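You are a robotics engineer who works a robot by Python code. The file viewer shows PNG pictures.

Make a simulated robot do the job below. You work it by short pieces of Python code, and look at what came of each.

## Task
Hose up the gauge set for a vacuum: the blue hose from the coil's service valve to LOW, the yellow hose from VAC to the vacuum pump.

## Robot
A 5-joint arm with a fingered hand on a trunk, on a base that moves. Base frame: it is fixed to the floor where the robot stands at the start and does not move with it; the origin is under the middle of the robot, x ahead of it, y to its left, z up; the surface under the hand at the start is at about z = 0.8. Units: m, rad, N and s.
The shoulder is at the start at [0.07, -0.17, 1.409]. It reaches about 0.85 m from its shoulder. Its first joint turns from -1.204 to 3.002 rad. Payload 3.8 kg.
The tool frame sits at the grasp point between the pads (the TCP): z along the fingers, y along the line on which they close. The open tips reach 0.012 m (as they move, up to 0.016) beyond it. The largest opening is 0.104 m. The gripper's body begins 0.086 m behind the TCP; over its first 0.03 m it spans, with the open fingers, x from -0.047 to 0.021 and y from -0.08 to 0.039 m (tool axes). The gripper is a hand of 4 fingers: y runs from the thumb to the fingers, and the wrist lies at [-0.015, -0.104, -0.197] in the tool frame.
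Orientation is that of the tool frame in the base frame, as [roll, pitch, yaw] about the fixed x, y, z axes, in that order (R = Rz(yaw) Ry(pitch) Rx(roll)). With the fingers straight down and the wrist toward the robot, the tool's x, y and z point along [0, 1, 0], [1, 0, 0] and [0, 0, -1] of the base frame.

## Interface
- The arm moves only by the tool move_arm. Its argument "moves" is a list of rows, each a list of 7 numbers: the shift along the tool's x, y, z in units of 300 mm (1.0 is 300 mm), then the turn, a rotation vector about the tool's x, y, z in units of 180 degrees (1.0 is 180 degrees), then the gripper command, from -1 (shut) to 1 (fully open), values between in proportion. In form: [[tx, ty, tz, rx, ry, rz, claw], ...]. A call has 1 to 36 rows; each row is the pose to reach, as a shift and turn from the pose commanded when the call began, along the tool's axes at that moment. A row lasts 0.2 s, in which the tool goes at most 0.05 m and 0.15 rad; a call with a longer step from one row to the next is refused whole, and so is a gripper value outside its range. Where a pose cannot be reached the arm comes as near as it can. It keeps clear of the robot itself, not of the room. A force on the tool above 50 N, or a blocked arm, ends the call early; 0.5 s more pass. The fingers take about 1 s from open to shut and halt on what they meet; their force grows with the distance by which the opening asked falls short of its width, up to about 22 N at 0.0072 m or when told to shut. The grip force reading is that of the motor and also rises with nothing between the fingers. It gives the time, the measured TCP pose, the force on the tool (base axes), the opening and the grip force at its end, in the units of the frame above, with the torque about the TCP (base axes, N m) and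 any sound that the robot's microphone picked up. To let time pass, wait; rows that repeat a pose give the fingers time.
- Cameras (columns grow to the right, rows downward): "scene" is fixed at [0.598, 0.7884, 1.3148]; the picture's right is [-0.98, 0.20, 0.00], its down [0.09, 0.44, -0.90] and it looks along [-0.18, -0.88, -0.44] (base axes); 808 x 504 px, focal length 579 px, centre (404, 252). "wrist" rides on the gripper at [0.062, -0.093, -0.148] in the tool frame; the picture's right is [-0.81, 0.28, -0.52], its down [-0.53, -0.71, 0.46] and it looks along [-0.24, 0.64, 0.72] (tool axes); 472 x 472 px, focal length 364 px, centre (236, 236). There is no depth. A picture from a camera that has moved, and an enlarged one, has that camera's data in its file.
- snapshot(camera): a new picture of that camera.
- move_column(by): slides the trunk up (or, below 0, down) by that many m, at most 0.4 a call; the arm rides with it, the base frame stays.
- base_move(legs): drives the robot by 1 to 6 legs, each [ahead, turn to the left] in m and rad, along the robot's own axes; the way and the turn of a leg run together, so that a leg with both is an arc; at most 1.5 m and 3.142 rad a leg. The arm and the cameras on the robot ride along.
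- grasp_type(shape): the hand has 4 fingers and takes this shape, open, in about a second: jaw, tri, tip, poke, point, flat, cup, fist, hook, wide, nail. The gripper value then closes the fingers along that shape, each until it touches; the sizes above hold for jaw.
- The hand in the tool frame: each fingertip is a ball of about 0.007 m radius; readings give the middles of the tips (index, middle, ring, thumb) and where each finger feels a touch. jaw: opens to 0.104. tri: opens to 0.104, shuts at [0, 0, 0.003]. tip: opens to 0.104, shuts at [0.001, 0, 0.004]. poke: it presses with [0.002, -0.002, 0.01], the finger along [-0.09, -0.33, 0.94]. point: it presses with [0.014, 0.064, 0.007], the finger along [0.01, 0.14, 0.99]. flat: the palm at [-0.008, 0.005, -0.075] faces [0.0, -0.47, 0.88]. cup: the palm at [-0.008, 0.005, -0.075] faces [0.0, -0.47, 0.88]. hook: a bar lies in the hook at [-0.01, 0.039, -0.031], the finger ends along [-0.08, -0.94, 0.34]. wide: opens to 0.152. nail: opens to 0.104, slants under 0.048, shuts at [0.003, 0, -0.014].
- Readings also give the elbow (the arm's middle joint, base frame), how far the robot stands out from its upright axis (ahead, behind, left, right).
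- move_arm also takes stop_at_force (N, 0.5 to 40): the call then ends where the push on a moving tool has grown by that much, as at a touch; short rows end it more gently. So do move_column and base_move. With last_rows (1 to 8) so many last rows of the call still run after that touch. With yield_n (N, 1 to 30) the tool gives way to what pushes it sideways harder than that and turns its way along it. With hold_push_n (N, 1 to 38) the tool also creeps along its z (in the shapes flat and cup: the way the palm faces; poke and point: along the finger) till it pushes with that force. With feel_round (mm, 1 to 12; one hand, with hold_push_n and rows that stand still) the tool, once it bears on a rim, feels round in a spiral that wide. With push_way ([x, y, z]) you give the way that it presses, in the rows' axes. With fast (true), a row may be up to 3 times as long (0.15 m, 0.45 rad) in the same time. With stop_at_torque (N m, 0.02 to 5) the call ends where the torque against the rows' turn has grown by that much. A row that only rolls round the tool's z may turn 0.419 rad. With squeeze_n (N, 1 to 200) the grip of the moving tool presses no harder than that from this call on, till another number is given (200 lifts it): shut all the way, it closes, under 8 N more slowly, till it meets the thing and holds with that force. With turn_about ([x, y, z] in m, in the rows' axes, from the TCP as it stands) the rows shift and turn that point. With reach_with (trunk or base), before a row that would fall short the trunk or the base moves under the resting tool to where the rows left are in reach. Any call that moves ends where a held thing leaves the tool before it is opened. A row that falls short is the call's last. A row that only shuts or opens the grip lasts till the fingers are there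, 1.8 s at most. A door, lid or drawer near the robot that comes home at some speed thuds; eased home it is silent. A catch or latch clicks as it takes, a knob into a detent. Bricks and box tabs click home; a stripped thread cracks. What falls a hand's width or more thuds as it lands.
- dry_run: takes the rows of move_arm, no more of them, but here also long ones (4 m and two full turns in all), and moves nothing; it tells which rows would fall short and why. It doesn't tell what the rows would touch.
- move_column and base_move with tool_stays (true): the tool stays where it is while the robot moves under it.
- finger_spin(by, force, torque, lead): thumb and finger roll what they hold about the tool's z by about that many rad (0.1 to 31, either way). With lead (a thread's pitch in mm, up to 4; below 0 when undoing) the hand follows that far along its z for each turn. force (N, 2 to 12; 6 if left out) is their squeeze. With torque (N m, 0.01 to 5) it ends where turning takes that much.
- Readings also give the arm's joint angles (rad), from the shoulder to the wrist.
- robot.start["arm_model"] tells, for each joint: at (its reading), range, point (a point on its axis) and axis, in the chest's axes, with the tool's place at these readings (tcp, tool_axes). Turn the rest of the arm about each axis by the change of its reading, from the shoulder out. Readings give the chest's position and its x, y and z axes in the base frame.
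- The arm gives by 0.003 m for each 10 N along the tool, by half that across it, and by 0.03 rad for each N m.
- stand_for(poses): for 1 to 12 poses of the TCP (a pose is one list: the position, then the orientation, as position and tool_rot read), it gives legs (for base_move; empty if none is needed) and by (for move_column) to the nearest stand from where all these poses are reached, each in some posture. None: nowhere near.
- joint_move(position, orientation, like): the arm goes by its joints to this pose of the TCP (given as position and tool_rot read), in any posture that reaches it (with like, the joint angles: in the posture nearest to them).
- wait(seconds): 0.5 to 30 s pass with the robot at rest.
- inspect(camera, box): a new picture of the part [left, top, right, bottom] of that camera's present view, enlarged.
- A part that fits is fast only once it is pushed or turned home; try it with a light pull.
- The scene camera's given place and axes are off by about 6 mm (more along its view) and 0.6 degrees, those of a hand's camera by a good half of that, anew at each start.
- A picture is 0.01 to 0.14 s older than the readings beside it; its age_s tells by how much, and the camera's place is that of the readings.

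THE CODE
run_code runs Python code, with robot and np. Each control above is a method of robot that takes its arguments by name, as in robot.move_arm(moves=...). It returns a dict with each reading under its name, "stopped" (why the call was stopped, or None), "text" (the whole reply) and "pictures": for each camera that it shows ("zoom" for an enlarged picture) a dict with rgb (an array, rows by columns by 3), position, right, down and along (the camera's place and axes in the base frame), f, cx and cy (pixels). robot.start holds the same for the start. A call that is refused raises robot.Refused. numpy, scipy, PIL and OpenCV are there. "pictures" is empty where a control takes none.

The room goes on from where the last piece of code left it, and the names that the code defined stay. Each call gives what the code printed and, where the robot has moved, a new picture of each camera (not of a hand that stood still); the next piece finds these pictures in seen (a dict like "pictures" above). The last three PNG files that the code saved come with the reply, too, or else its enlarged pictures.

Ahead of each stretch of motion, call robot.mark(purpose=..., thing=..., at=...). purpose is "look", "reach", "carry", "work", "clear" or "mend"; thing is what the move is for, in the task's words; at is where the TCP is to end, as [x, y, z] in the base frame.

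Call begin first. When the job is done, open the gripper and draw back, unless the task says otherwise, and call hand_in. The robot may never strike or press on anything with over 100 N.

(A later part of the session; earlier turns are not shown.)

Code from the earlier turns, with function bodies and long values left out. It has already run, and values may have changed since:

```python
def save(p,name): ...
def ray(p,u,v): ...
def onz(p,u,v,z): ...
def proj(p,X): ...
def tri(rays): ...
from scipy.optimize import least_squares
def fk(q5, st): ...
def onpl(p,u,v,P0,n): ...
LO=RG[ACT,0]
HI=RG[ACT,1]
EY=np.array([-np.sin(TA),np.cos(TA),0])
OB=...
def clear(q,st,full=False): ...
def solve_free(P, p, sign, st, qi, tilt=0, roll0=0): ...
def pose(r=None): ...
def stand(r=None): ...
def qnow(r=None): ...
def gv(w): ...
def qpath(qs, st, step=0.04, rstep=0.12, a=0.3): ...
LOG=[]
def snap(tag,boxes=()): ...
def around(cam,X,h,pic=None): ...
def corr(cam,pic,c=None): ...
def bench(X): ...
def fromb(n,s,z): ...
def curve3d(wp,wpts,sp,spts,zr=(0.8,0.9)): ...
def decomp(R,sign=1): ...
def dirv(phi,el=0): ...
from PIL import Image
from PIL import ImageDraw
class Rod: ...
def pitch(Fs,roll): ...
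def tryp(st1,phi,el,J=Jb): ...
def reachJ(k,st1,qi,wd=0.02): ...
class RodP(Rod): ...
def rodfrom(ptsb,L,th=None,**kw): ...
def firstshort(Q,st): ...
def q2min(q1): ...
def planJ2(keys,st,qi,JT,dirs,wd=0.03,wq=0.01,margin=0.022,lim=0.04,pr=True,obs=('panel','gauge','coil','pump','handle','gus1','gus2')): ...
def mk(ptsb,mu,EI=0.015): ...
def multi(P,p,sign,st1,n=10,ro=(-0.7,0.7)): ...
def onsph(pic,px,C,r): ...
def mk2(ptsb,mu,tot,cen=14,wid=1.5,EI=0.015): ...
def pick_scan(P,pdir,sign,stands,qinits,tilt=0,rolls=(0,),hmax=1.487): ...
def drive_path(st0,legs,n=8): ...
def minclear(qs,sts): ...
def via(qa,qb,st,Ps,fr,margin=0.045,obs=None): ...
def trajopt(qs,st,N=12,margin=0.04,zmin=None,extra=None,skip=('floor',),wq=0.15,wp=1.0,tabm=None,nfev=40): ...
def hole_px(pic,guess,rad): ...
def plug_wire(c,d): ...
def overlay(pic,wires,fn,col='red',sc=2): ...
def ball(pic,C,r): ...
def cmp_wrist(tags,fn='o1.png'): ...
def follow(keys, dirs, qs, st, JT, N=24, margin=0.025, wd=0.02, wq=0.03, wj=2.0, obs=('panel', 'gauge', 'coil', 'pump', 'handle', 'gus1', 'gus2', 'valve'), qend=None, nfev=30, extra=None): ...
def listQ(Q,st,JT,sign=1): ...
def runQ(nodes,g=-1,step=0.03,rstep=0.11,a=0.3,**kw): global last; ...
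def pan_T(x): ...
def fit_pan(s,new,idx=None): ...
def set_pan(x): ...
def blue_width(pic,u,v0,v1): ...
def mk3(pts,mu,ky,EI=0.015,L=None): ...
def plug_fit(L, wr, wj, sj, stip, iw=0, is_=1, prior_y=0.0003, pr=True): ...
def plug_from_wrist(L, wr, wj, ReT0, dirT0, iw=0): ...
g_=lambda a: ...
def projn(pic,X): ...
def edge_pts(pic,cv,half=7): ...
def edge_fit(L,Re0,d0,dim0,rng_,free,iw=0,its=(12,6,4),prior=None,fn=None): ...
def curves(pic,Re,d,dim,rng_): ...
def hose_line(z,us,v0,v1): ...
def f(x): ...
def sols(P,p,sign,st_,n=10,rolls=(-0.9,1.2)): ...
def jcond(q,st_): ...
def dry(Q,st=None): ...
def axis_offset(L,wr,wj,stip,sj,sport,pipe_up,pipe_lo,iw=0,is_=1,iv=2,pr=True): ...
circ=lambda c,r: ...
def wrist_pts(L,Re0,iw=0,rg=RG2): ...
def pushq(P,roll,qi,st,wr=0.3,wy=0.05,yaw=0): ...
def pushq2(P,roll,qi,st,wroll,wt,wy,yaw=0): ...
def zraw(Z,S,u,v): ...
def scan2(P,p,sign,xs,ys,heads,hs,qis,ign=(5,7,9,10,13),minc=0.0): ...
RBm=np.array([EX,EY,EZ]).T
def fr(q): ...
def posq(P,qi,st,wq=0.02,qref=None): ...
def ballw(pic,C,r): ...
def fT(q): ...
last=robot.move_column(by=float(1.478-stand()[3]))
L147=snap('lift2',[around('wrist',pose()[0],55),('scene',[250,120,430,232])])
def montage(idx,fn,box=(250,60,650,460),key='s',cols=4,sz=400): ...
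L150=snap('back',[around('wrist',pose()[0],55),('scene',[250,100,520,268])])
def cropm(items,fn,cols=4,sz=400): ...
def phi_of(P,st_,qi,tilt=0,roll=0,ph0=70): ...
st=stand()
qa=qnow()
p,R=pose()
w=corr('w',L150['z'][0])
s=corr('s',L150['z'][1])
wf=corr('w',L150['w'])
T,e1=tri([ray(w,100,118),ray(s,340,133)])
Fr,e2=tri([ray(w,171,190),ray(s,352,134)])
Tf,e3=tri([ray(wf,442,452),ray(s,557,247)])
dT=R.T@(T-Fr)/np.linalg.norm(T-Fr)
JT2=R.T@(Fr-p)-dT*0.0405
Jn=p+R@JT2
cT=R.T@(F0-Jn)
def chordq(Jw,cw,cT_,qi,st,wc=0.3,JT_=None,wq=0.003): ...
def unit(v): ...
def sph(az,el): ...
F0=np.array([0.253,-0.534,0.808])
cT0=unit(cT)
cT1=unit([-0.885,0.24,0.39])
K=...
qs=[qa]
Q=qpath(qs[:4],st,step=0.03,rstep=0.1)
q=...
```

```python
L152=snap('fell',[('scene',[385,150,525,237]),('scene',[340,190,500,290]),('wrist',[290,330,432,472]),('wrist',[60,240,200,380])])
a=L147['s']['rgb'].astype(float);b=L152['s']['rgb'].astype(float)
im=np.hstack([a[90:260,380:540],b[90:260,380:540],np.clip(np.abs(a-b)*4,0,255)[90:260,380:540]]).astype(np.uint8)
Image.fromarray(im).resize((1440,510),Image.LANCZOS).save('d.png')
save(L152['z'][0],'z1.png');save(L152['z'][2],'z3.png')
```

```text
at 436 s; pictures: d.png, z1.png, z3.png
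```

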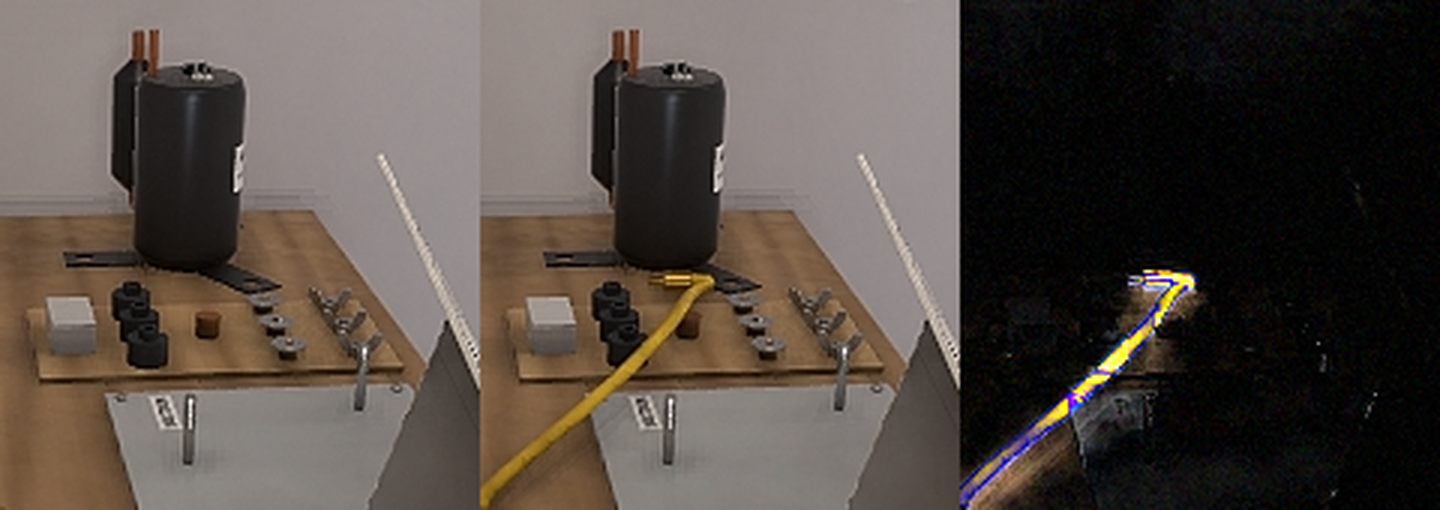

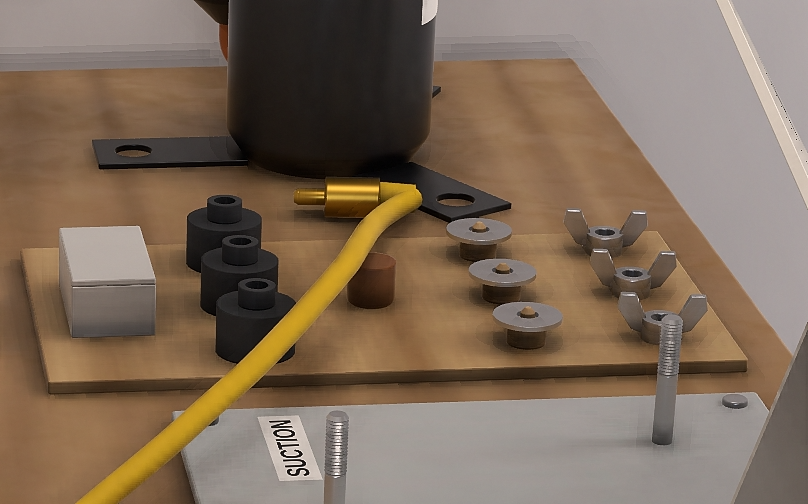

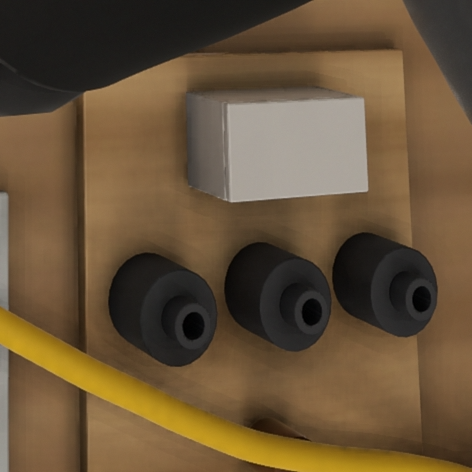

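```python
for i in (23,24,25,26,27,28,29):
    r=LOG[i]['r'];p,R=pose(r)
    print(i,r.get('t'),bench(p).round(3),[float(v) for v in decomp(R,1).values()],r.get('gripper_width'),r.get('gripper_force'),'tips',np.round(np.array(r['fingertips'])[[0,1,3]]*1e3).astype(int).tolist(),[l for l in r['text'].split('\n') if l.startswith('touch')])
montage([23,24,25,26,27,28,29,30],'m1.png',box=(250,40,590,380))
# which wrist pictures show the +s end of the bench?
cand=[]
for i,L in enumerate(LOG):
    w=L['w'];ok_=0
    for X in (fromb(0.3,0.7,0.8),fromb(0.3,0.9,0.8),fromb(0.5,0.9,0.8),fromb(0.0,0.8,0.0),fromb(0.15,1.0,0.8)):
        if (X-np.array(w['position']))@w['along']>0.1:
            u,v=proj(w,X);ok_+=(0<u<330 and 0<v<472)
    if ok_>=3: cand.append((i,ok_,bench(np.array(w['position'])).round(2).tolist()))
print(cand)
```

```text
23 98.7 [ 0.235 -0.513  1.424] [31.5, 81.3, -7.1] 0.0 21.8 tips [[7, 4, 4], [-9, 2, 3], [-1, -2, 2]] []
24 105.1 [ 0.296 -0.496  0.91 ] [23.3, 11.7, -2.3] 0.0318 0.0 tips [[9, 23, 4], [-9, 23, 4], [0, -24, 3]] []
25 106.8 [ 0.296 -0.512  0.823] [30.7, 8.6, -0.8] 0.0273 0.1 tips [[8, 20, 4], [-8, 21, 4], [0, -22, 3]] []
26 111.7 [ 0.319 -0.504  0.931] [34.0, -3.0, -10.0] 0.0 21.9 tips [[10, 2, 4], [-8, 6, 6], [-1, -13, 3]] []
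27 116.4 [ 0.51  -0.509  0.941] [69.6, -10.5, -21.8] 0.0 21.8 tips [[10, 0, 3], [-8, 6, 6], [-1, -13, 3]] []
28 118.8 [ 0.508 -0.509  0.828] [69.7, -10.8, -21.7] 0.0 21.9 tips [[10, 0, 3], [-7, 5, 4], [-1, -13, 3]] []
29 121.7 [ 0.509 -0.51   0.926] [69.7, -10.5, -21.7] 0.0324 0.1 tips [[9, 24, 4], [-9, 23, 4], [0, -24, 3]] []
[(122, np.int64(3), [0.35, -0.1, 1.11]), (127, np.int64(3), [0.35, -0.06, 1.01]), (131, np.int64(3), [0.36, -0.06, 1.01]), (132, np.int64(3), [0.37, -0.06, 1.01]), (133, np.int64(3), [0.37, -0.06, 1.01]), (134, np.int64(3), [0.37, -0.06, 1.01]), (135, np.int64(3), [0.37, -0.06, 1.01]), (136, np.int64(3), [0.37, -0.06, 1.01]), (137, np.int64(4), [0.22, -0.15, 0.91]), (138, np.int64(4), [0.21, -0.12, 0.91]), (139, np.int64(4), [0.21, -0.12, 0.91]), (140, np.int64(3), [0.09, -0.46, 1.01])]
at 436 s; pictures: m1.png
```

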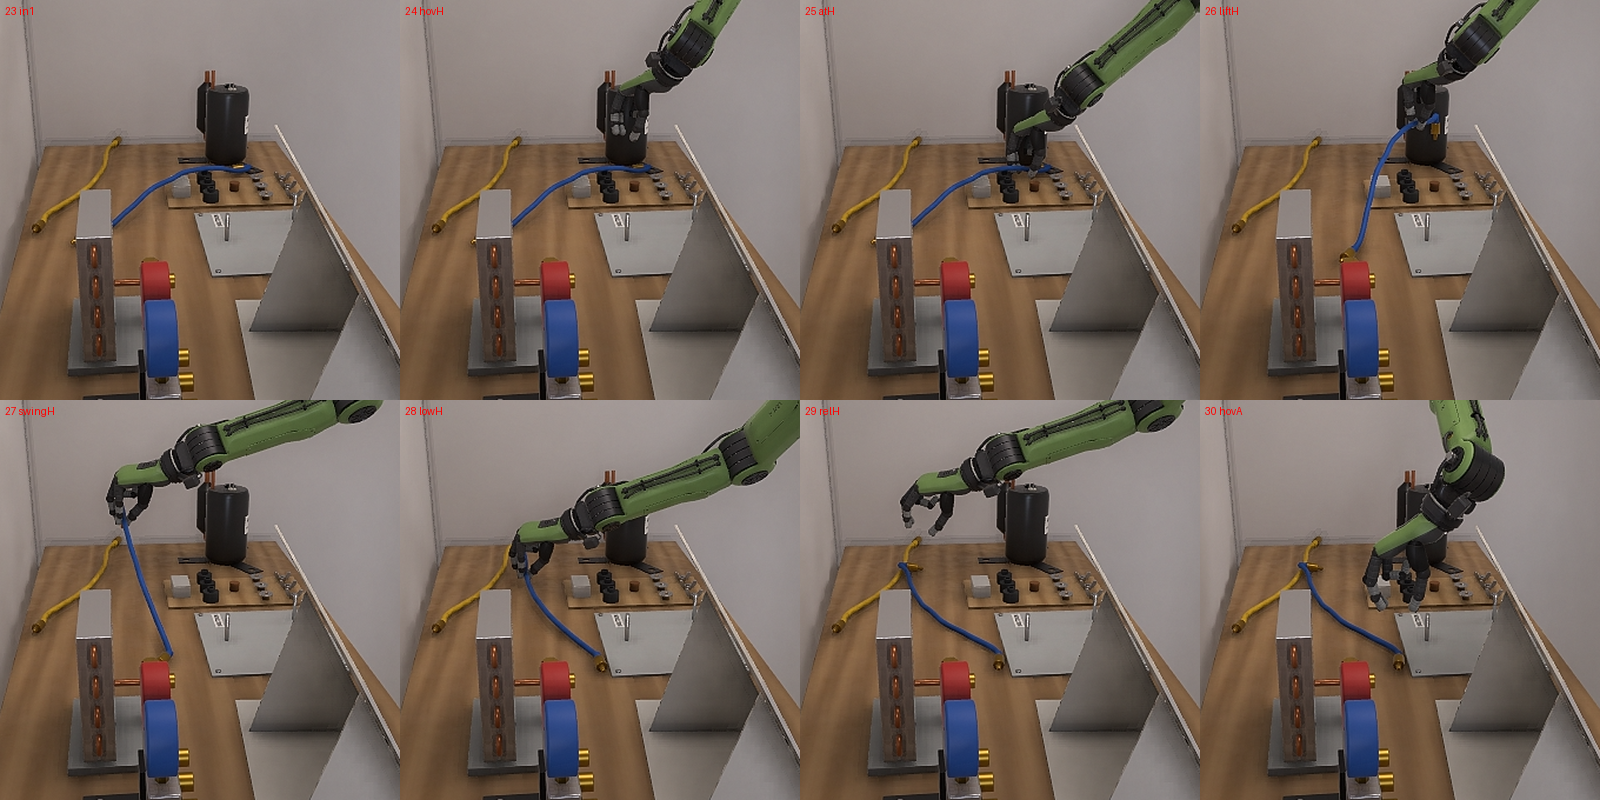

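```python
def gridover(pic,fn,box,sc=5):
    im=Image.fromarray(pic['rgb'].astype(np.uint8)).crop(box);im=im.resize((im.width*sc,im.height*sc),Image.LANCZOS);dr=ImageDraw.Draw(im)
    for s_ in (0.4,0.5,0.6,0.7,0.8,0.9,1.0):
        P=[(proj(pic,fromb(n_,s_,0.801))-np.array(box[:2]))*sc for n_ in (0.12,0.3,0.5,0.696)];dr.line([tuple(x) for x in P],fill='red');dr.text(tuple(P[1]),str(s_),fill='yellow')
    for n_ in (0.12,0.3,0.5):
        dr.line([tuple((proj(pic,fromb(n_,s_,0.801))-np.array(box[:2]))*sc) for s_ in (0.4,1.0)],fill='cyan')
    im.save(fn)
gridover(corr('w',LOG[122]['w']),'m1.png',(0,0,260,200))
gridover(corr('w',LOG[135]['w']),'m2.png',(170,0,430,200))
cand=[]
for i,L in enumerate(LOG):
    w=L['w'];ok_=[]
    for X in (fromb(0.3,0.6,0.8),fromb(0.35,0.8,0.8),fromb(0.0,0.6,0.0),fromb(-0.2,0.8,0.0)):
        u,v=proj(w,X);ok_.append(int((X-np.array(w['position']))@w['along']>0.1 and 0<u<330 and 0<v<472))
    if sum(ok_)>=1: cand.append((i,ok_))
print(cand);save(robot.start['pictures']['wrist'],'m3.png')
```

```text
[(37, [0, 0, 1, 1]), (38, [0, 0, 1, 1]), (39, [0, 0, 1, 1]), (40, [0, 0, 1, 0]), (41, [0, 0, 1, 0]), (42, [0, 0, 1, 0]), (43, [0, 0, 1, 1]), (44, [0, 0, 1, 0]), (45, [0, 0, 1, 1]), (63, [0, 0, 0, 1]), (64, [0, 0, 0, 1]), (65, [0, 0, 0, 1]), (66, [0, 0, 0, 1]), (67, [0, 0, 1, 1]), (68, [0, 0, 1, 1]), (69, [0, 0, 1, 1]), (70, [0, 0, 1, 1]), (71, [0, 0, 1, 1]), (72, [0, 0, 1, 0]), (73, [0, 0, 1, 0]), (101, [1, 0, 1, 1]), (102, [1, 0, 1, 1]), (103, [0, 0, 1, 1]), (104, [0, 0, 1, 1]), (105, [0, 0, 1, 1]), (108, [0, 0, 1, 0]), (109, [0, 0, 1, 0]), (110, [0, 0, 1, 0]), (122, [1, 1, 1, 1]), (123, [0, 0, 1, 0]), (124, [0, 0, 1, 0]), (125, [0, 0, 1, 0]), (126, [0, 0, 1, 0]), (127, [1, 1, 1, 0]), (128, [1, 1, 1, 0]), (129, [1, 1, 0, 0]), (130, [1, 1, 0, 0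]), (131, [1, 1, 0, 0]), (132, [1, 1, 0, 0]), (133, [1, 1, 0, 0]), (134, [1, 1, 0, 0]), (135, [1, 1, 0, 0]), (136, [1, 1, 0, 0]), (137, [1, 1, 0, 0]), (138, [1, 1, 0, 0]), (139, [1, 1, 0, 0]), (140, [1, 1, 0, 0])]
at 436 s; pictures: m1.png, m2.png, m3.png
```

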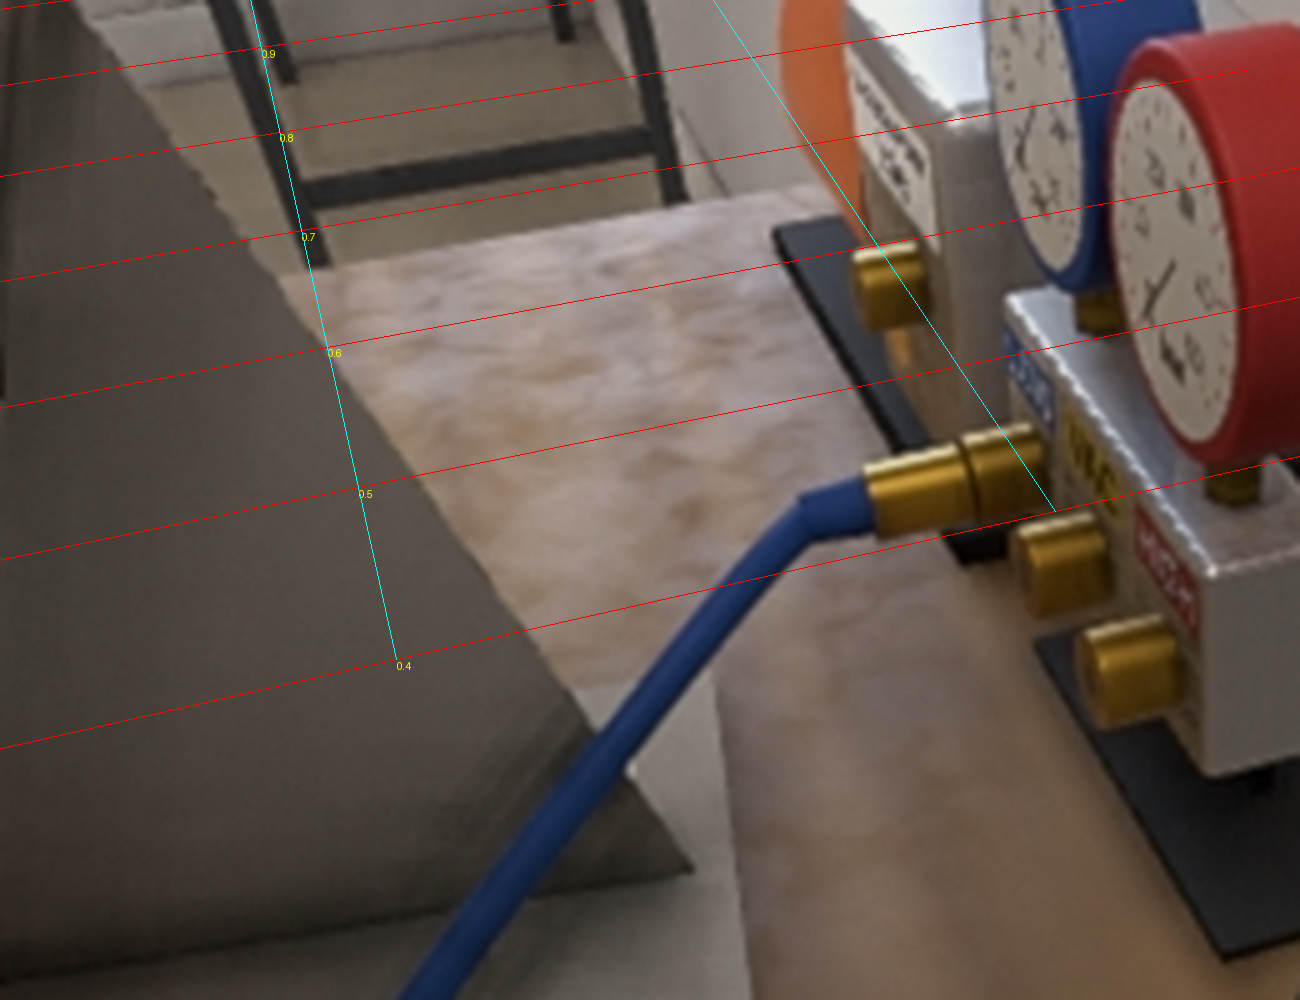

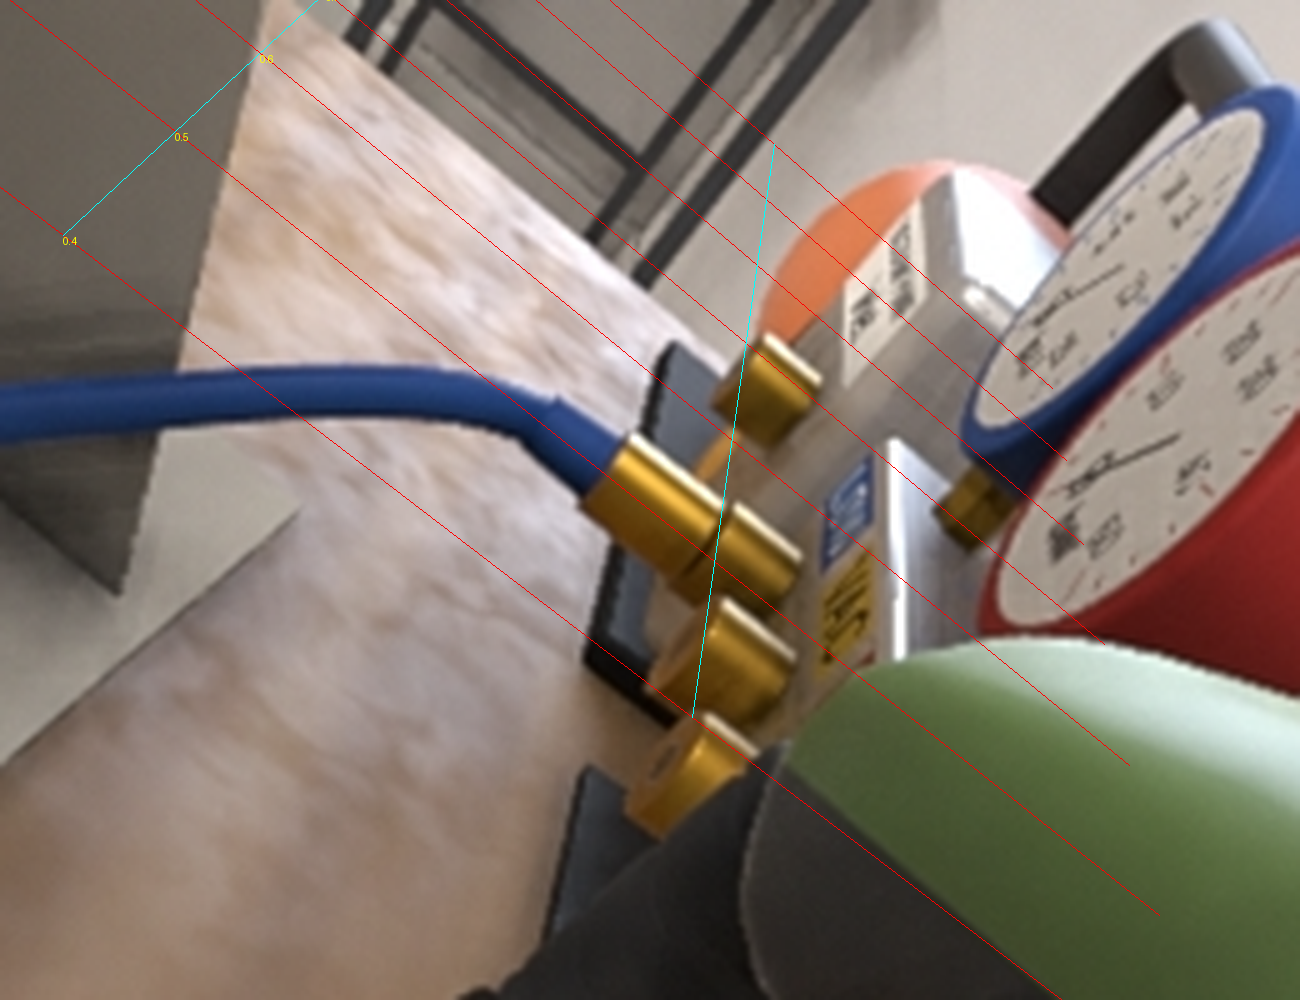

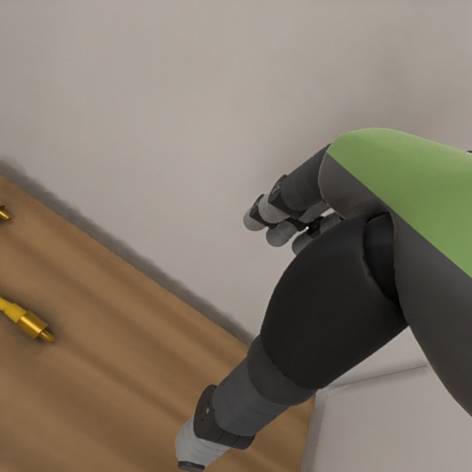

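```python
for i in [5,6,7,19,20,21,22,26,27,28,35,36,37,38,52,53,54,55,56,58,59,65,66,67,68,71,72,95,96,97,98,99,101,110,113,114,115,117,119,126,127,128,129,146,148,149,151]:
    r=LOG[i]['r'];p,R=pose(r);M=np.array(r['moment']);F=np.array(r['force'])
    tl=[l for l in r['text'].split('\n') if l.startswith('touch')]
    print(i,LOG[i]['tag'],r.get('t'),bench(p).round(2),[float(v) for v in decomp(R,1).values()],r['gripper_width'],r['gripper_force'],'Mtool',(R.T@M).round(2),'Ftool',(R.T@F).round(1),'T' if tl else '')
```

```text
5 lift1 15.3 [ 0.65 -0.3   0.87] [83.5, -0.1, -5.0] 0.0086 21.7 Mtool [ 0.01 -0.06 -0.03] Ftool [ 0.4 -0.2  0.9] T
6 pull1 19.0 [ 0.6  -0.63  0.96] [49.8, -56.5, -15.4] 0.0078 21.5 Mtool [-0.02  0.01 -0.02] Ftool [ 0.  -0.7 -1. ] T
7 lift2 21.8 [ 0.6  -0.63  1.15] [49.6, -56.4, -15.4] 0.0077 22.2 Mtool [-0.01 -0.01 -0.  ] Ftool [ 1.6 -0.2  0.5] T
19 out1 71.2 [ 0.02 -0.61  0.5 ] [7.1, 61.2, -17.0] 0.0121 22.0 Mtool [ 0.03 -0.01  0.03] Ftool [-0.1 -0.4  1.1] T
20 out2 76.7 [ 0.04 -0.61  0.63] [24.4, 81.2, -7.1] 0.0111 21.9 Mtool [-0.04 -0.04 -0.03] Ftool [-1.3 -0.8  0.9] T
21 up1 84.3 [ 0.04 -0.61  1.03] [24.4, 81.2, -7.1] 0.0116 21.8 Mtool [ 0.02 -0.09  0.02] Ftool [-1.2 -1.  -0.5] T
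22 up2 92.4 [ 0.04 -0.61  1.42] [24.4, 81.2, -7.2] 0.0103 22.0 Mtool [-0.03 -0.09  0.01] Ftool [-1.3  0.2  0.3] T
26 liftH 111.7 [ 0.32 -0.5   0.93] [34.0, -3.0, -10.0] 0.0 21.9 Mtool [-0.02 -0.04  0.  ] Ftool [-0.1 -0.8  0.6] 
27 swingH 116.4 [ 0.51 -0.51  0.94] [69.6, -10.5, -21.8] 0.0 21.8 Mtool [-0.02 -0.02 -0.  ] Ftool [0.  0.1 0.7] 
28 lowH 118.8 [ 0.51 -0.51  0.83] [69.7, -10.8, -21.7] 0.0 21.9 Mtool [-0.02 -0.17 -0.03] Ftool [ 0.2  0.6 -1.8] 
35 A6 138.3 [ 0.41 -0.13  1.03] [61.8, 4.7, -0.0] 0.0122 22.6 Mtool [-0.   -0.02 -0.  ] Ftool [-0.   0.1  1.1] T
36 A7 144.1 [0.39 0.16 0.94] [41.9, 1.9, 26.3] 0.0126 21.8 Mtool [-0.01  0.   -0.01] Ftool [0.4 0.3 0.3] T
37 preLOW 148.9 [0.41 0.31 0.87] [-4.0, -1.0, 36.0] 0.0113 21.6 Mtool [-0.04 -0.03 -0.09] Ftool [0.4 0.6 0.5] T
38 preLOW2 150.3 [0.42 0.31 0.87] [-11.3, -1.5, 34.3] 0.0112 22.5 Mtool [-0.08 -0.01 -0.04] Ftool [0.6 0.  0.2] T
52 51 179.8 [ 0.45 -0.13  0.81] [24.2, -0.1, -0.5] 0.0308 0.0 Mtool [ 0.   -0.01  0.04] Ftool [ 0.9  0.1 -1.7] T
53 52 181.3 [ 0.45 -0.13  0.81] [24.2, -0.1, -0.5] 0.0119 22.3 Mtool [-0.05  0.01  0.02] Ftool [-0.7 -0.7 -0.5] T
54 53 192.0 [ 0.45 -0.13  0.98] [24.1, -0.1, -0.7] 0.0106 21.6 Mtool [-0.03  0.02  0.01] Ftool [ 0.8 -1.2  0.9] T
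55 54 195.9 [0.41 0.05 0.87] [-5.7, 0.1, 17.9] 0.0067 22.0 Mtool [ 0.01  0.02 -0.04] Ftool [-0.8 -0.4 -4.6] T
56 55 196.4 [0.41 0.05 0.87] [-5.6, 0.0, 18.0] 0.0067 21.9 Mtool [-0.05 -0.01 -0.06] Ftool [-0.5  0.1 -3.7] T
58 56 200.3 [ 0.46 -0.14  0.84] [-4.8, 17.4, 14.3] 0.0021 22.3 Mtool [-0.07 -0.    0.01] Ftool [-0.7 -1.   0.7] T
59 57 202.8 [ 0.46 -0.14  0.82] [-4.8, 17.4, 14.4] 0.0024 22.3 Mtool [-0.07  0.01 -0.01] Ftool [-0.5 -1.3  1.2] T
65 63 218.1 [ 0.35 -0.13  0.82] [-73.8, -20.2, 0.4] 0.0122 22.2 Mtool [-0.04  0.03 -0.01] Ftool [-0.4 -0.1 -0.1] T
66 64 221.4 [ 0.35 -0.13  0.86] [-73.8, -20.2, 0.4] 0.0112 22.3 Mtool [0.01 0.02 0.02] Ftool [ 0.9 -0.8  0.5] T
67 65 226.1 [ 0.5  -0.11  1.04] [-21.3, -0.7, 45.9] 0.0102 22.4 Mtool [-0.02  0.03 -0.  ] Ftool [-0.5  0.3  2.1] T
68 66 231.2 [0.47 0.07 1.05] [0.1, -0.7, 46.0] 0.0 16.2 Mtool [-0.   -0.   -0.03] Ftool [ 0.2  0.2 -0.9] 
71 69 248.0 [0.47 0.07 1.05] [0.1, -0.7, 46.0] 0.0 22.1 Mtool [ 0.01 -0.   -0.  ] Ftool [-0.1 -0.1 -0.4] 
72 70 256.0 [ 0.47 -0.01  1.06] [-1.8, 9.9, 40.9] 0.0 21.5 Mtool [-0.03  0.    0.03] Ftool [-0.9  0.2 -0.4] 
95 L95 331.4 [ 0.29 -0.11  0.82] [89.0, 20.0, 6.8] 0.0315 0.0 Mtool [-0.04  0.01 -0.01] Ftool [ 2.1 -0.4 -3.4] T
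96 L96 333.1 [ 0.28 -0.11  0.82] [89.0, 20.0, 6.9] 0.0107 22.0 Mtool [-0.05 -0.01  0.08] Ftool [ 0.1  0.1 -2.2] T
97 L97 335.9 [ 0.29 -0.11  0.82] [103.1, 19.4, -3.1] 0.0234 0.0 Mtool [-0.02  0.04 -0.  ] Ftool [-0.5  0.7 -0.6] 
98 L98 337.0 [ 0.29 -0.11  0.82] [103.2, 19.5, -3.2] 0.0144 22.0 Mtool [-0.08 -0.04 -0.01] Ftool [ 1.3  0.4 -2.4] T
99 L99 340.5 [ 0.41 -0.03  1.04] [122.2, -11.7, 1.0] 0.0106 15.0 Mtool [ 0.01 -0.03 -0.01] Ftool [-0.4  0.2  0.2] T
101 L101 345.7 [0.39 0.3  1.04] [166.7, 5.2, 24.6] 0.01 15.5 Mtool [ 0.01 -0.01 -0.  ] Ftool [ 0.1 -0.6  1.1] T
110 L110 357.0 [0.34 0.01 1.  ] [156.5, -8.0, 25.7] 0.0103 15.5 Mtool [0.02 0.02 0.  ] Ftool [ 0.3 -0.   0.1] T
113 L113 361.9 [0.34 0.01 0.99] [143.9, -11.1, 11.7] 0.0115 21.7 Mtool [-0.01  0.   -0.02] Ftool [-0.   0.3  0. ] T
114 L114 363.8 [0.38 0.02 0.97] [165.0, -12.5, 25.3] 0.0114 22.2 Mtool [-0.04  0.02 -0.  ] Ftool [ 1.1  0.  -0.4] T
115 L115 366.7 [0.41 0.04 0.87] [174.3, 2.9, 42.7] 0.0111 21.7 Mtool [-0.05  0.02 -0.02] Ftool [-0.8 -0.6  1.5] T
117 L117 368.3 [0.42 0.05 0.87] [174.4, 2.4, 42.6] 0.0013 22.2 Mtool [ 0.01  0.03 -0.01] Ftool [ 0.6 -0.8  0.9] T
119 L119 370.8 [0.39 0.01 0.89] [156.0, -2.5, 43.1] 0.0 21.5 Mtool [ 0.01 -0.04  0.01] Ftool [ 1.2  0.  -0.6] T
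126 L126 385.3 [ 0.38 -0.01  0.84] [135.2, 32.0, 4.1] 0.0134 21.9 Mtool [ 0.   -0.01 -0.02] Ftool [0.1 0.6 0.1] T
127 L127 388.5 [0.41 0.05 0.88] [176.4, 0.9, -6.7] 0.0112 21.4 Mtool [-0.04 -0.01 -0.02] Ftool [-0.1 -1.2 -0.2] T
128 L128 389.4 [0.42 0.05 0.87] [174.8, 0.3, -5.0] 0.0112 21.3 Mtool [-0.05  0.01  0.  ] Ftool [ 0.2 -0.8  0.3] T
129 L129 390.3 [0.43 0.05 0.88] [173.7, -0.3, -4.4] 0.0112 22.4 Mtool [-0.02  0.03 -0.03] Ftool [ 1.8 -1.   0.9] T
146 lift1 425.2 [ 0.61 -0.24  0.85] [66.3, 1.8, 9.4] 0.0149 22.1 Mtool [-0.01  0.09 -0.04] Ftool [-0.9 -0.3  0. ] T
148 lift2 427.1 [ 0.61 -0.24  0.96] [66.3, 1.7, 9.5] 0.0148 22.3 Mtool [-0.02  0.02 -0.03] Ftool [1.  0.4 0.3] T
149 qT 430.1 [ 0.49 -0.18  1.03] [20.0, 1.1, 30.4] 0.014 22.4 Mtool [ 0.01  0.04 -0.08] Ftool [-0.1  0.7  0.4] T
151 back 434.1 [ 0.48 -0.17  1.03] [60.1, 0.1, 28.2] 0.0134 22.3 Mtool [-0.03  0.08 -0.04] Ftool [-0.3  1.1  0.2] T
at 436 s; pictures: none, as the robot has not moved
```

```python
import cv2
def ymask(rgb):
    h=cv2.cvtColor(rgb.astype(np.uint8),cv2.COLOR_RGB2HSV);return (h[...,0]>=19)&(h[...,0]<=30)&(h[...,1]>165)&(h[...,2]>90)
zs=robot.inspect(camera='scene',box=[340,170,516,280])['pictures']['zoom'];zw=robot.inspect(camera='wrist',box=[80,80,472,472])['pictures']['zoom']
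save(zs,'z1.png');save(zw,'z2.png')
Image.fromarray(np.hstack([ymask(zs['rgb'])[:472],ymask(zw['rgb'])]).astype(np.uint8)*255).save('m.png')
```

```text
at 436 s; pictures: z1.png, z2.png, m.png
```

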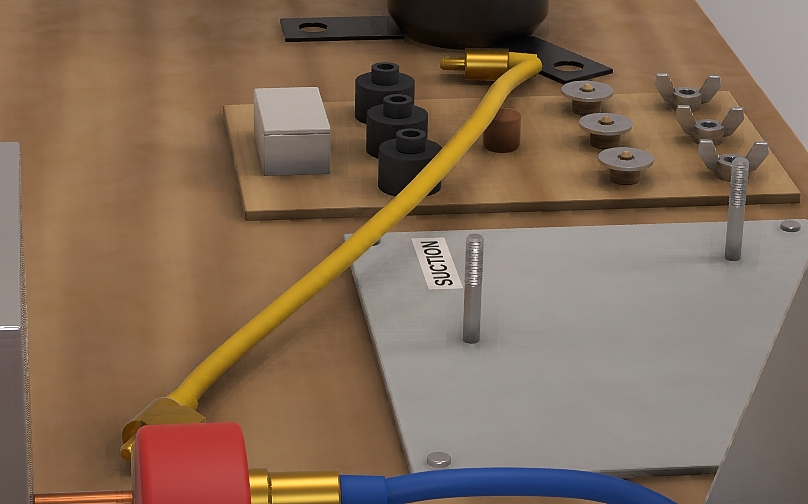

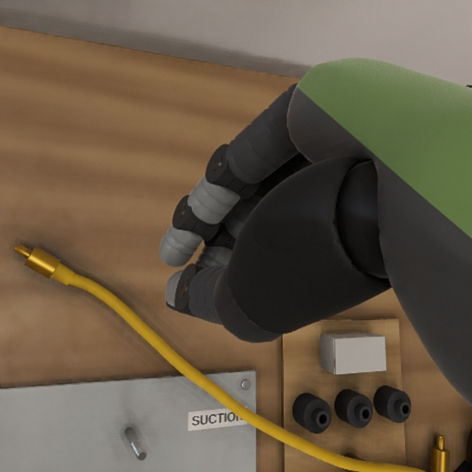

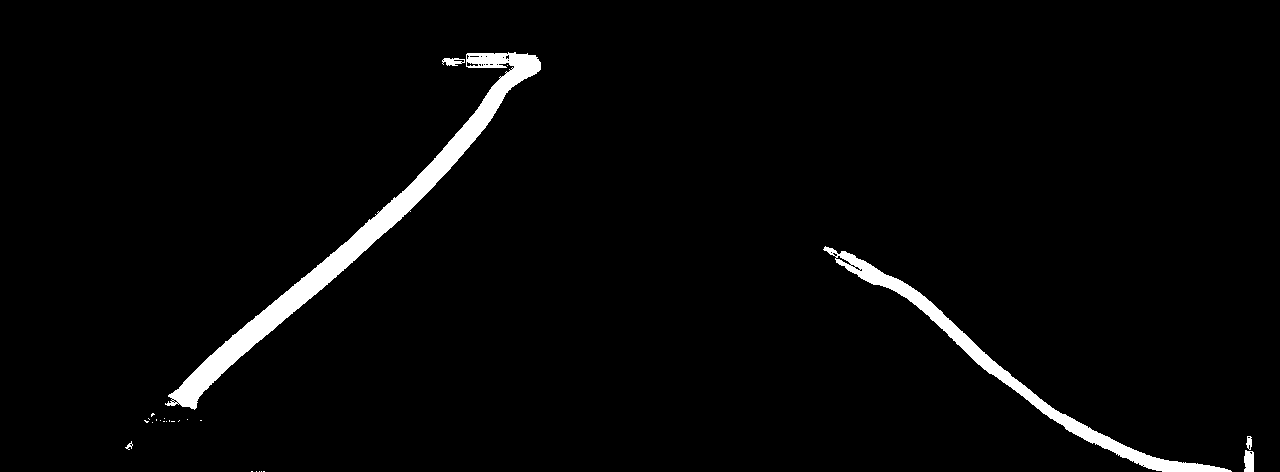

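```python
ms,mw=ymask(zs['rgb']),ymask(zw['rgb']);S_=corr('s',zs);W_=corr('w',zw)
spts=[(np.nonzero(ms[v,150:560])[0].mean()+150+0.5,v+0.5) for v in range(78,392,8)]
wpts=[(u+0.5,np.nonzero(mw[240:,u])[0].mean()+240+0.5) for u in range(84,400,18)]
import io,contextlib
with contextlib.redirect_stdout(io.StringIO()): HX=curve3d(W_,wpts,S_,spts,zr=(0.795,0.87))
Tk,e=tri([ray(W_,441,436),ray(S_,441,63)]);Fk,e2=tri([ray(W_,441,451),ray(S_,466,63)]);print('kinked tip',bench(Tk),bench(Fk),e,e2)
Jk=onpl(S_,535,60,Fk,EY);print('kinked joint',bench(Jk))
Ts=onz(W_,16,248,0.81);Js_=onz(W_,74,279,0.81);print('straight tip',bench(Ts),'joint',bench(Js_))
HX=np.vstack([Js_,HX,Jk]);d=np.r_[0,np.cumsum(np.linalg.norm(np.diff(HX,axis=0),axis=1))]
for x,dd in zip(HX,d): print(bench(x).round(3),round(dd,3))
```

```text
kinked tip [ 0.2941 -0.5706  0.8035] [ 0.2796 -0.568   0.8042] [0.0003457159396076191, 0.00034571593960768524] [0.0009971459528114806, 0.000997145952811486]
kinked joint [ 0.2408 -0.568   0.8041]
straight tip [ 0.4924 -0.1042  0.81  ] joint [ 0.467  -0.1535  0.81  ]
[ 0.467 -0.153  0.81 ] 0.0
[ 0.463 -0.163  0.808] 0.011
[ 0.454 -0.179  0.808] 0.029
[ 0.442 -0.196  0.81 ] 0.05
[ 0.427 -0.212  0.814] 0.072
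[ 0.413 -0.228  0.818] 0.094
[ 0.398 -0.244  0.822] 0.116
[ 0.386 -0.26   0.824] 0.137
[ 0.373 -0.277  0.826] 0.158
[ 0.361 -0.294  0.829] 0.179
[ 0.349 -0.31   0.831] 0.199
[ 0.338 -0.328  0.832] 0.22
[ 0.328 -0.347  0.832] 0.241
[ 0.319 -0.366  0.832] 0.263
[ 0.309 -0.386  0.832] 0.285
[ 0.3   -0.406  0.832] 0.307
[ 0.291 -0.428  0.83 ] 0.331
[ 0.284 -0.455  0.824] 0.359
[ 0.277 -0.485  0.817] 0.39
[ 0.241 -0.568  0.804] 0.482
at 436 s; pictures: none, as the robot has not moved
```

```python
OB['table']=(fromb(0.408,-0.063,0.775),np.array([0.2885,0.723,0.026]),RBm)
OB['legFL']=(fromb(0.155,0.625,0.375),np.array([0.02,0.02,0.375]),RBm)
st=stand();qa=qnow()
for uv in ((318,413),(358,410),(397,406)): print('grommet',bench(onz(W_,*uv,0.838)).round(3))
PM=fromb(0.3285,-0.346,0.832);dM=dirv(57.6,0)
print('pick')
for h in (1.25,1.3,1.35,1.4,1.44,1.475):
    st_=st.copy();st_[3]=h
    for q,ro in sols(PM+np.array([0,0,0.003]),dM,1,st_,n=0)+[solve_free(PM+np.array([0,0,0.003]),dM,1,st_,np.array([-0.2,0.15,1.6,-1.2,0.6]),0,0.2)[:2]]:
        print(h,q.round(2),round(np.degrees(ro),1),(np.linalg.norm(fk(q,st_)[0]-PM)*1e3).round(1),{k:v for k,v in clear(q,st_,True).items()})
for hd in (42,46,50,55,60):
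    st_=np.array([st[0],st[1],np.radians(hd),1.475]);out=[]
    for P,ph,qi in (((0.37,0.267,0.898),84,(0.3,0.0,1.2,-1.5,1.0)),((0.426,0.043,0.891),17,(-0.1,0.2,1.6,-1.5,2.0)),((0.425,0.267,0.8735),-5.8,(0.4,0.0,1.0,-1.4,2.5))):
        q,ro,e=solve_free(fromb(*P),dirv(ph),1,st_,np.array(qi),0,0.5);out.append((q.round(2).tolist(),round(np.degrees(ro)),round(e,4),{k:v[0] for k,v in clear(q,st_,True).items() if v[0]<0.035 and k not in('bsv','blow')}))
    print(hd,*out,sep='\n   ')
```

```text
grommet [ 0.346 -0.382  0.838]
grommet [ 0.345 -0.428  0.838]
grommet [ 0.344 -0.476  0.838]
pick
1.25 [-0.62  0.83  2.41 -1.37  1.28] -1.9 3.0 {'table': (0.054, 12), 'parts': (0.027, 10), 'parts2': (0.055, 12)}
1.3 [-0.58  0.69  2.25 -1.26  1.14] 1.3 3.0 {'table': (0.056, 12), 'parts': (0.025, 10), 'parts2': (0.056, 12)}
1.35 [-0.53  0.57  2.09 -1.16  1.03] 4.1 3.0 {'table': (0.057, 9), 'parts': (0.023, 10), 'parts2': (0.056, 12)}
1.4 [-0.48  0.48  1.9  -1.05  0.95] 6.5 3.0 {'table': (0.055, 9), 'parts': (0.021, 10), 'parts2': (0.057, 12)}
1.44 [-0.42  0.42  1.74 -0.95  0.89] 8.2 3.0 {'table': (0.054, 9), 'parts': (0.019, 10), 'parts2': (0.057, 13)}
1.475 [-0.37  0.38  1.59 -0.86  0.84] 9.5 3.0 {'table': (0.053, 9), 'parts': (0.018, 10), 'parts2': (0.057, 13)}
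42
   ([0.56, -0.09, 0.78, -1.41, 0.89], 42, np.float64(0.0), {'gauge': 0.014})
   ([0.0, 0.2, 1.57, -1.66, 2.0], 24, np.float64(0.0), {'valve': 0.023})
   ([0.42, -0.06, 0.94, -1.3, 2.43], 42, np.float64(0.0), {'panel': 0.032, 'gauge': 0.018})
46
   ([0.48, -0.04, 0.94, -1.45, 0.93], 39, np.float64(0.0), {'gauge': 0.017})
   ([-0.03, 0.24, 1.59, -1.69, 2.07], 21, np.float64(0.0), {'valve': 0.023})
   ([0.42, -0.01, 0.96, -1.36, 2.48], 38, np.float64(0.0), {'panel': 0.034, 'gauge': 0.018})
50
   ([0.4, 0.01, 1.08, -1.47, 0.97], 36, np.float64(0.0), {'gauge': 0.02})
   ([-0.07, 0.29, 1.61, -1.73, 2.14], 17, np.float64(0.0), {'panel': 0.034, 'valve': 0.022})
   ([0.42, 0.03, 0.97, -1.43, 2.53], 34, np.float64(0.0), {'gauge': 0.018})
55
   ([0.32, 0.08, 1.21, -1.48, 1.04], 32, np.float64(0.0), {'panel': 0.031, 'gauge': 0.024})
   ([-0.11, 0.34, 1.61, -1.77, 2.23], 13, np.float64(0.0), {'panel': 0.034, 'valve': 0.022})
   ([0.43, 0.09, 0.94, -1.51, 2.59], 28, np.float64(0.0), {'gauge': 0.018})
60
   ([0.23, 0.15, 1.32, -1.49, 1.12], 28, np.float64(0.0), {'panel': 0.019, 'gauge': 0.028})
   ([-0.14, 0.38, 1.61, -1.82, 2.31], 7, np.float64(0.0), {'valve': 0.023})
   ([0.46, 0.15, 0.87, -1.59, 2.63], 21, np.float64(0.0), {'gauge': 0.018})
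at 436 s; pictures: none, as the robot has not moved
```

```python
st=stand();qa=qnow();st2=st.copy();st2[3]-=0.036
qg,ro,e=solve_free(PM+np.array([0,0,0.003]),dM,1,st2,np.array([-0.42,0.42,1.74,-0.95,0.89]),0,0.14);print(qg,np.degrees(ro),e)
Qr=trajopt([qa,qg],st,N=6,margin=0.04)
robot.mark(purpose='mend',thing='yellow hose lying across the parts board',at=[float(v) for v in PM+np.array([0,0,0.003])])
if e<3e-4:
    ok=runQ(list(Qr[1:]),g=gv(0.026),step=0.04,rstep=0.12)
    L153=snap('preM',[around('wrist',PM,75),around('scene',PM+np.array([0,0,0.02]),45)])
```

```text
[-0.4251  0.4232  1.7493 -0.9537  0.8877] 8.14092128509743 2.632814603539403e-09
10 rows; end [ 0.2919 -0.3774  0.871 ] [-0.43  0.42  1.75 -0.95  0.89] {'parts': (0.055, 10)}
every row is in reach
{'t': 438.4, 'stopped': None, 'position': [0.2917, -0.3796, 0.87], 'tool_rot': [-3.002, 0.0, 1.006], 'force': [0.2, 0.9, -0.2], 'moment': [-0.02, 0.01, 0.0], 'gripper_width': 0.0243, 'gripper_force': 0.0, 'joint angles': [-0.424, 0.426, 0.0, 1.752, 0.0, -0.955, 0.89], 'chest position': [-0.0375, -0.0683, 1.4735], 'robot x, y, heading': [-0.0396, -0.0677, 0.067]}
fingertips: [[0.0096, 0.0195, 0.0041], [-0.0091, 0.0196, 0.0047], [-0.0261, -0.0072, -0.0563], [0.0001, -0.0204, 0.0029]]
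joints allow a turn about the tool's z of: [0.0, 0.0]
at 438 s; pictures: scene, wrist, z1.png, z2.png
```

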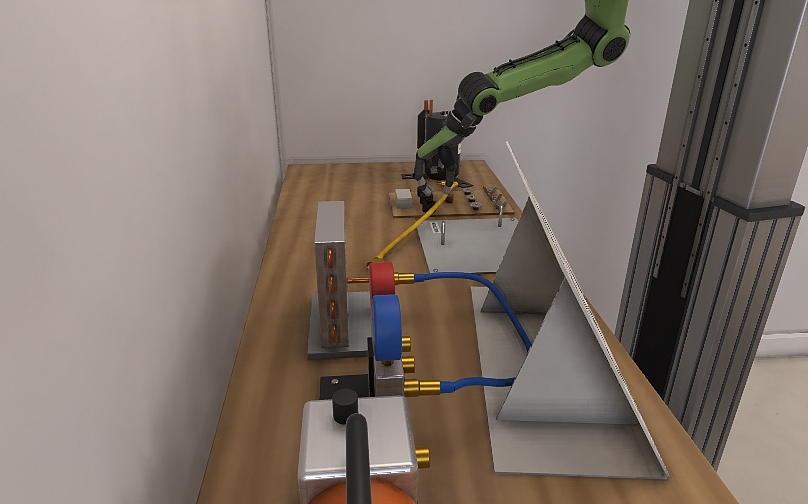

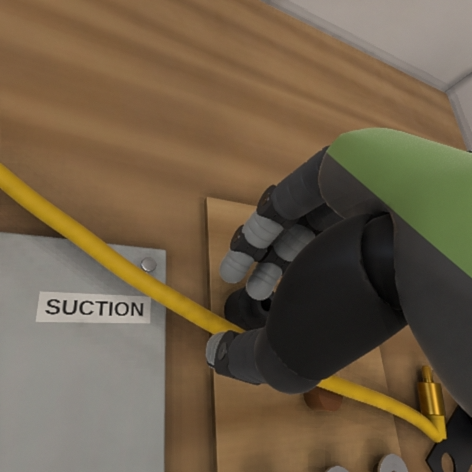

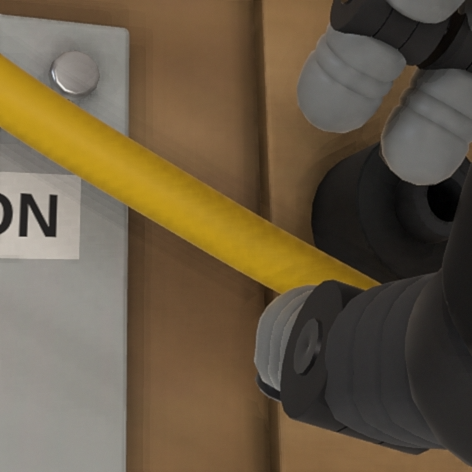

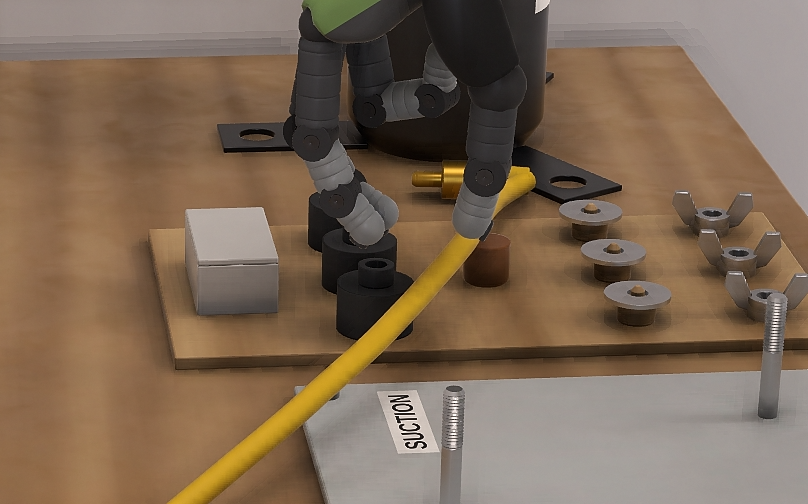

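```python
W_=corr('w',L153['z'][0]);S_=corr('s',L153['z'][1]);mw=ymask(W_['rgb']);ms=ymask(S_['rgb']);p,R=pose()
spts=[(np.nonzero(ms[v,150:480])[0].mean()+150+0.5,v+0.5) for v in range(256,490,8)]
wpts=[(u+0.5,np.nonzero(mw[:,u])[0].mean()+0.5) for u in range(10,270,25)]
with contextlib.redirect_stdout(io.StringIO()): HX2=curve3d(W_,wpts,S_,spts,zr=(0.81,0.85))
for x in HX2: print(bench(x).round(4),(R.T@(x-p)).round(4))
print('widths',[int(mw[:,u].sum()) for u in (40,140,240)])
tips=[p+R@np.array(t) for t in last['fingertips']]
overlay(S_,[ballw(S_,tips[i],0.007) for i in (0,1,3)],'o1.png');overlay(W_,[ballw(W_,tips[i],0.007) for i in (0,1,3)],'o2.png')
```

```text
[ 0.3542 -0.3037  0.829 ] [0.0513 0.0087 0.0402]
[ 0.3513 -0.3079  0.8297] [0.0462 0.0079 0.0396]
[ 0.3489 -0.3125  0.8294] [0.0411 0.0079 0.0399]
[ 0.3464 -0.3169  0.8294] [0.0359 0.0076 0.0399]
[ 0.3439 -0.3215  0.8294] [0.0307 0.0074 0.04  ]
[ 0.3415 -0.3262  0.8291] [0.0255 0.0074 0.0402]
[ 0.3389 -0.3308  0.8293] [0.0202 0.0071 0.0401]
[ 0.3363 -0.3354  0.8295] [0.0149 0.0068 0.0399]
[ 0.3337 -0.34    0.8298] [0.0096 0.0065 0.0397]
[ 0.3312 -0.3449  0.8298] [0.0042 0.0065 0.0397]
[ 0.3288 -0.3497  0.8298] [-0.0013  0.0065  0.0397]
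widths [69, 67, 65]
at 438 s; pictures: o1.png, o2.png
```

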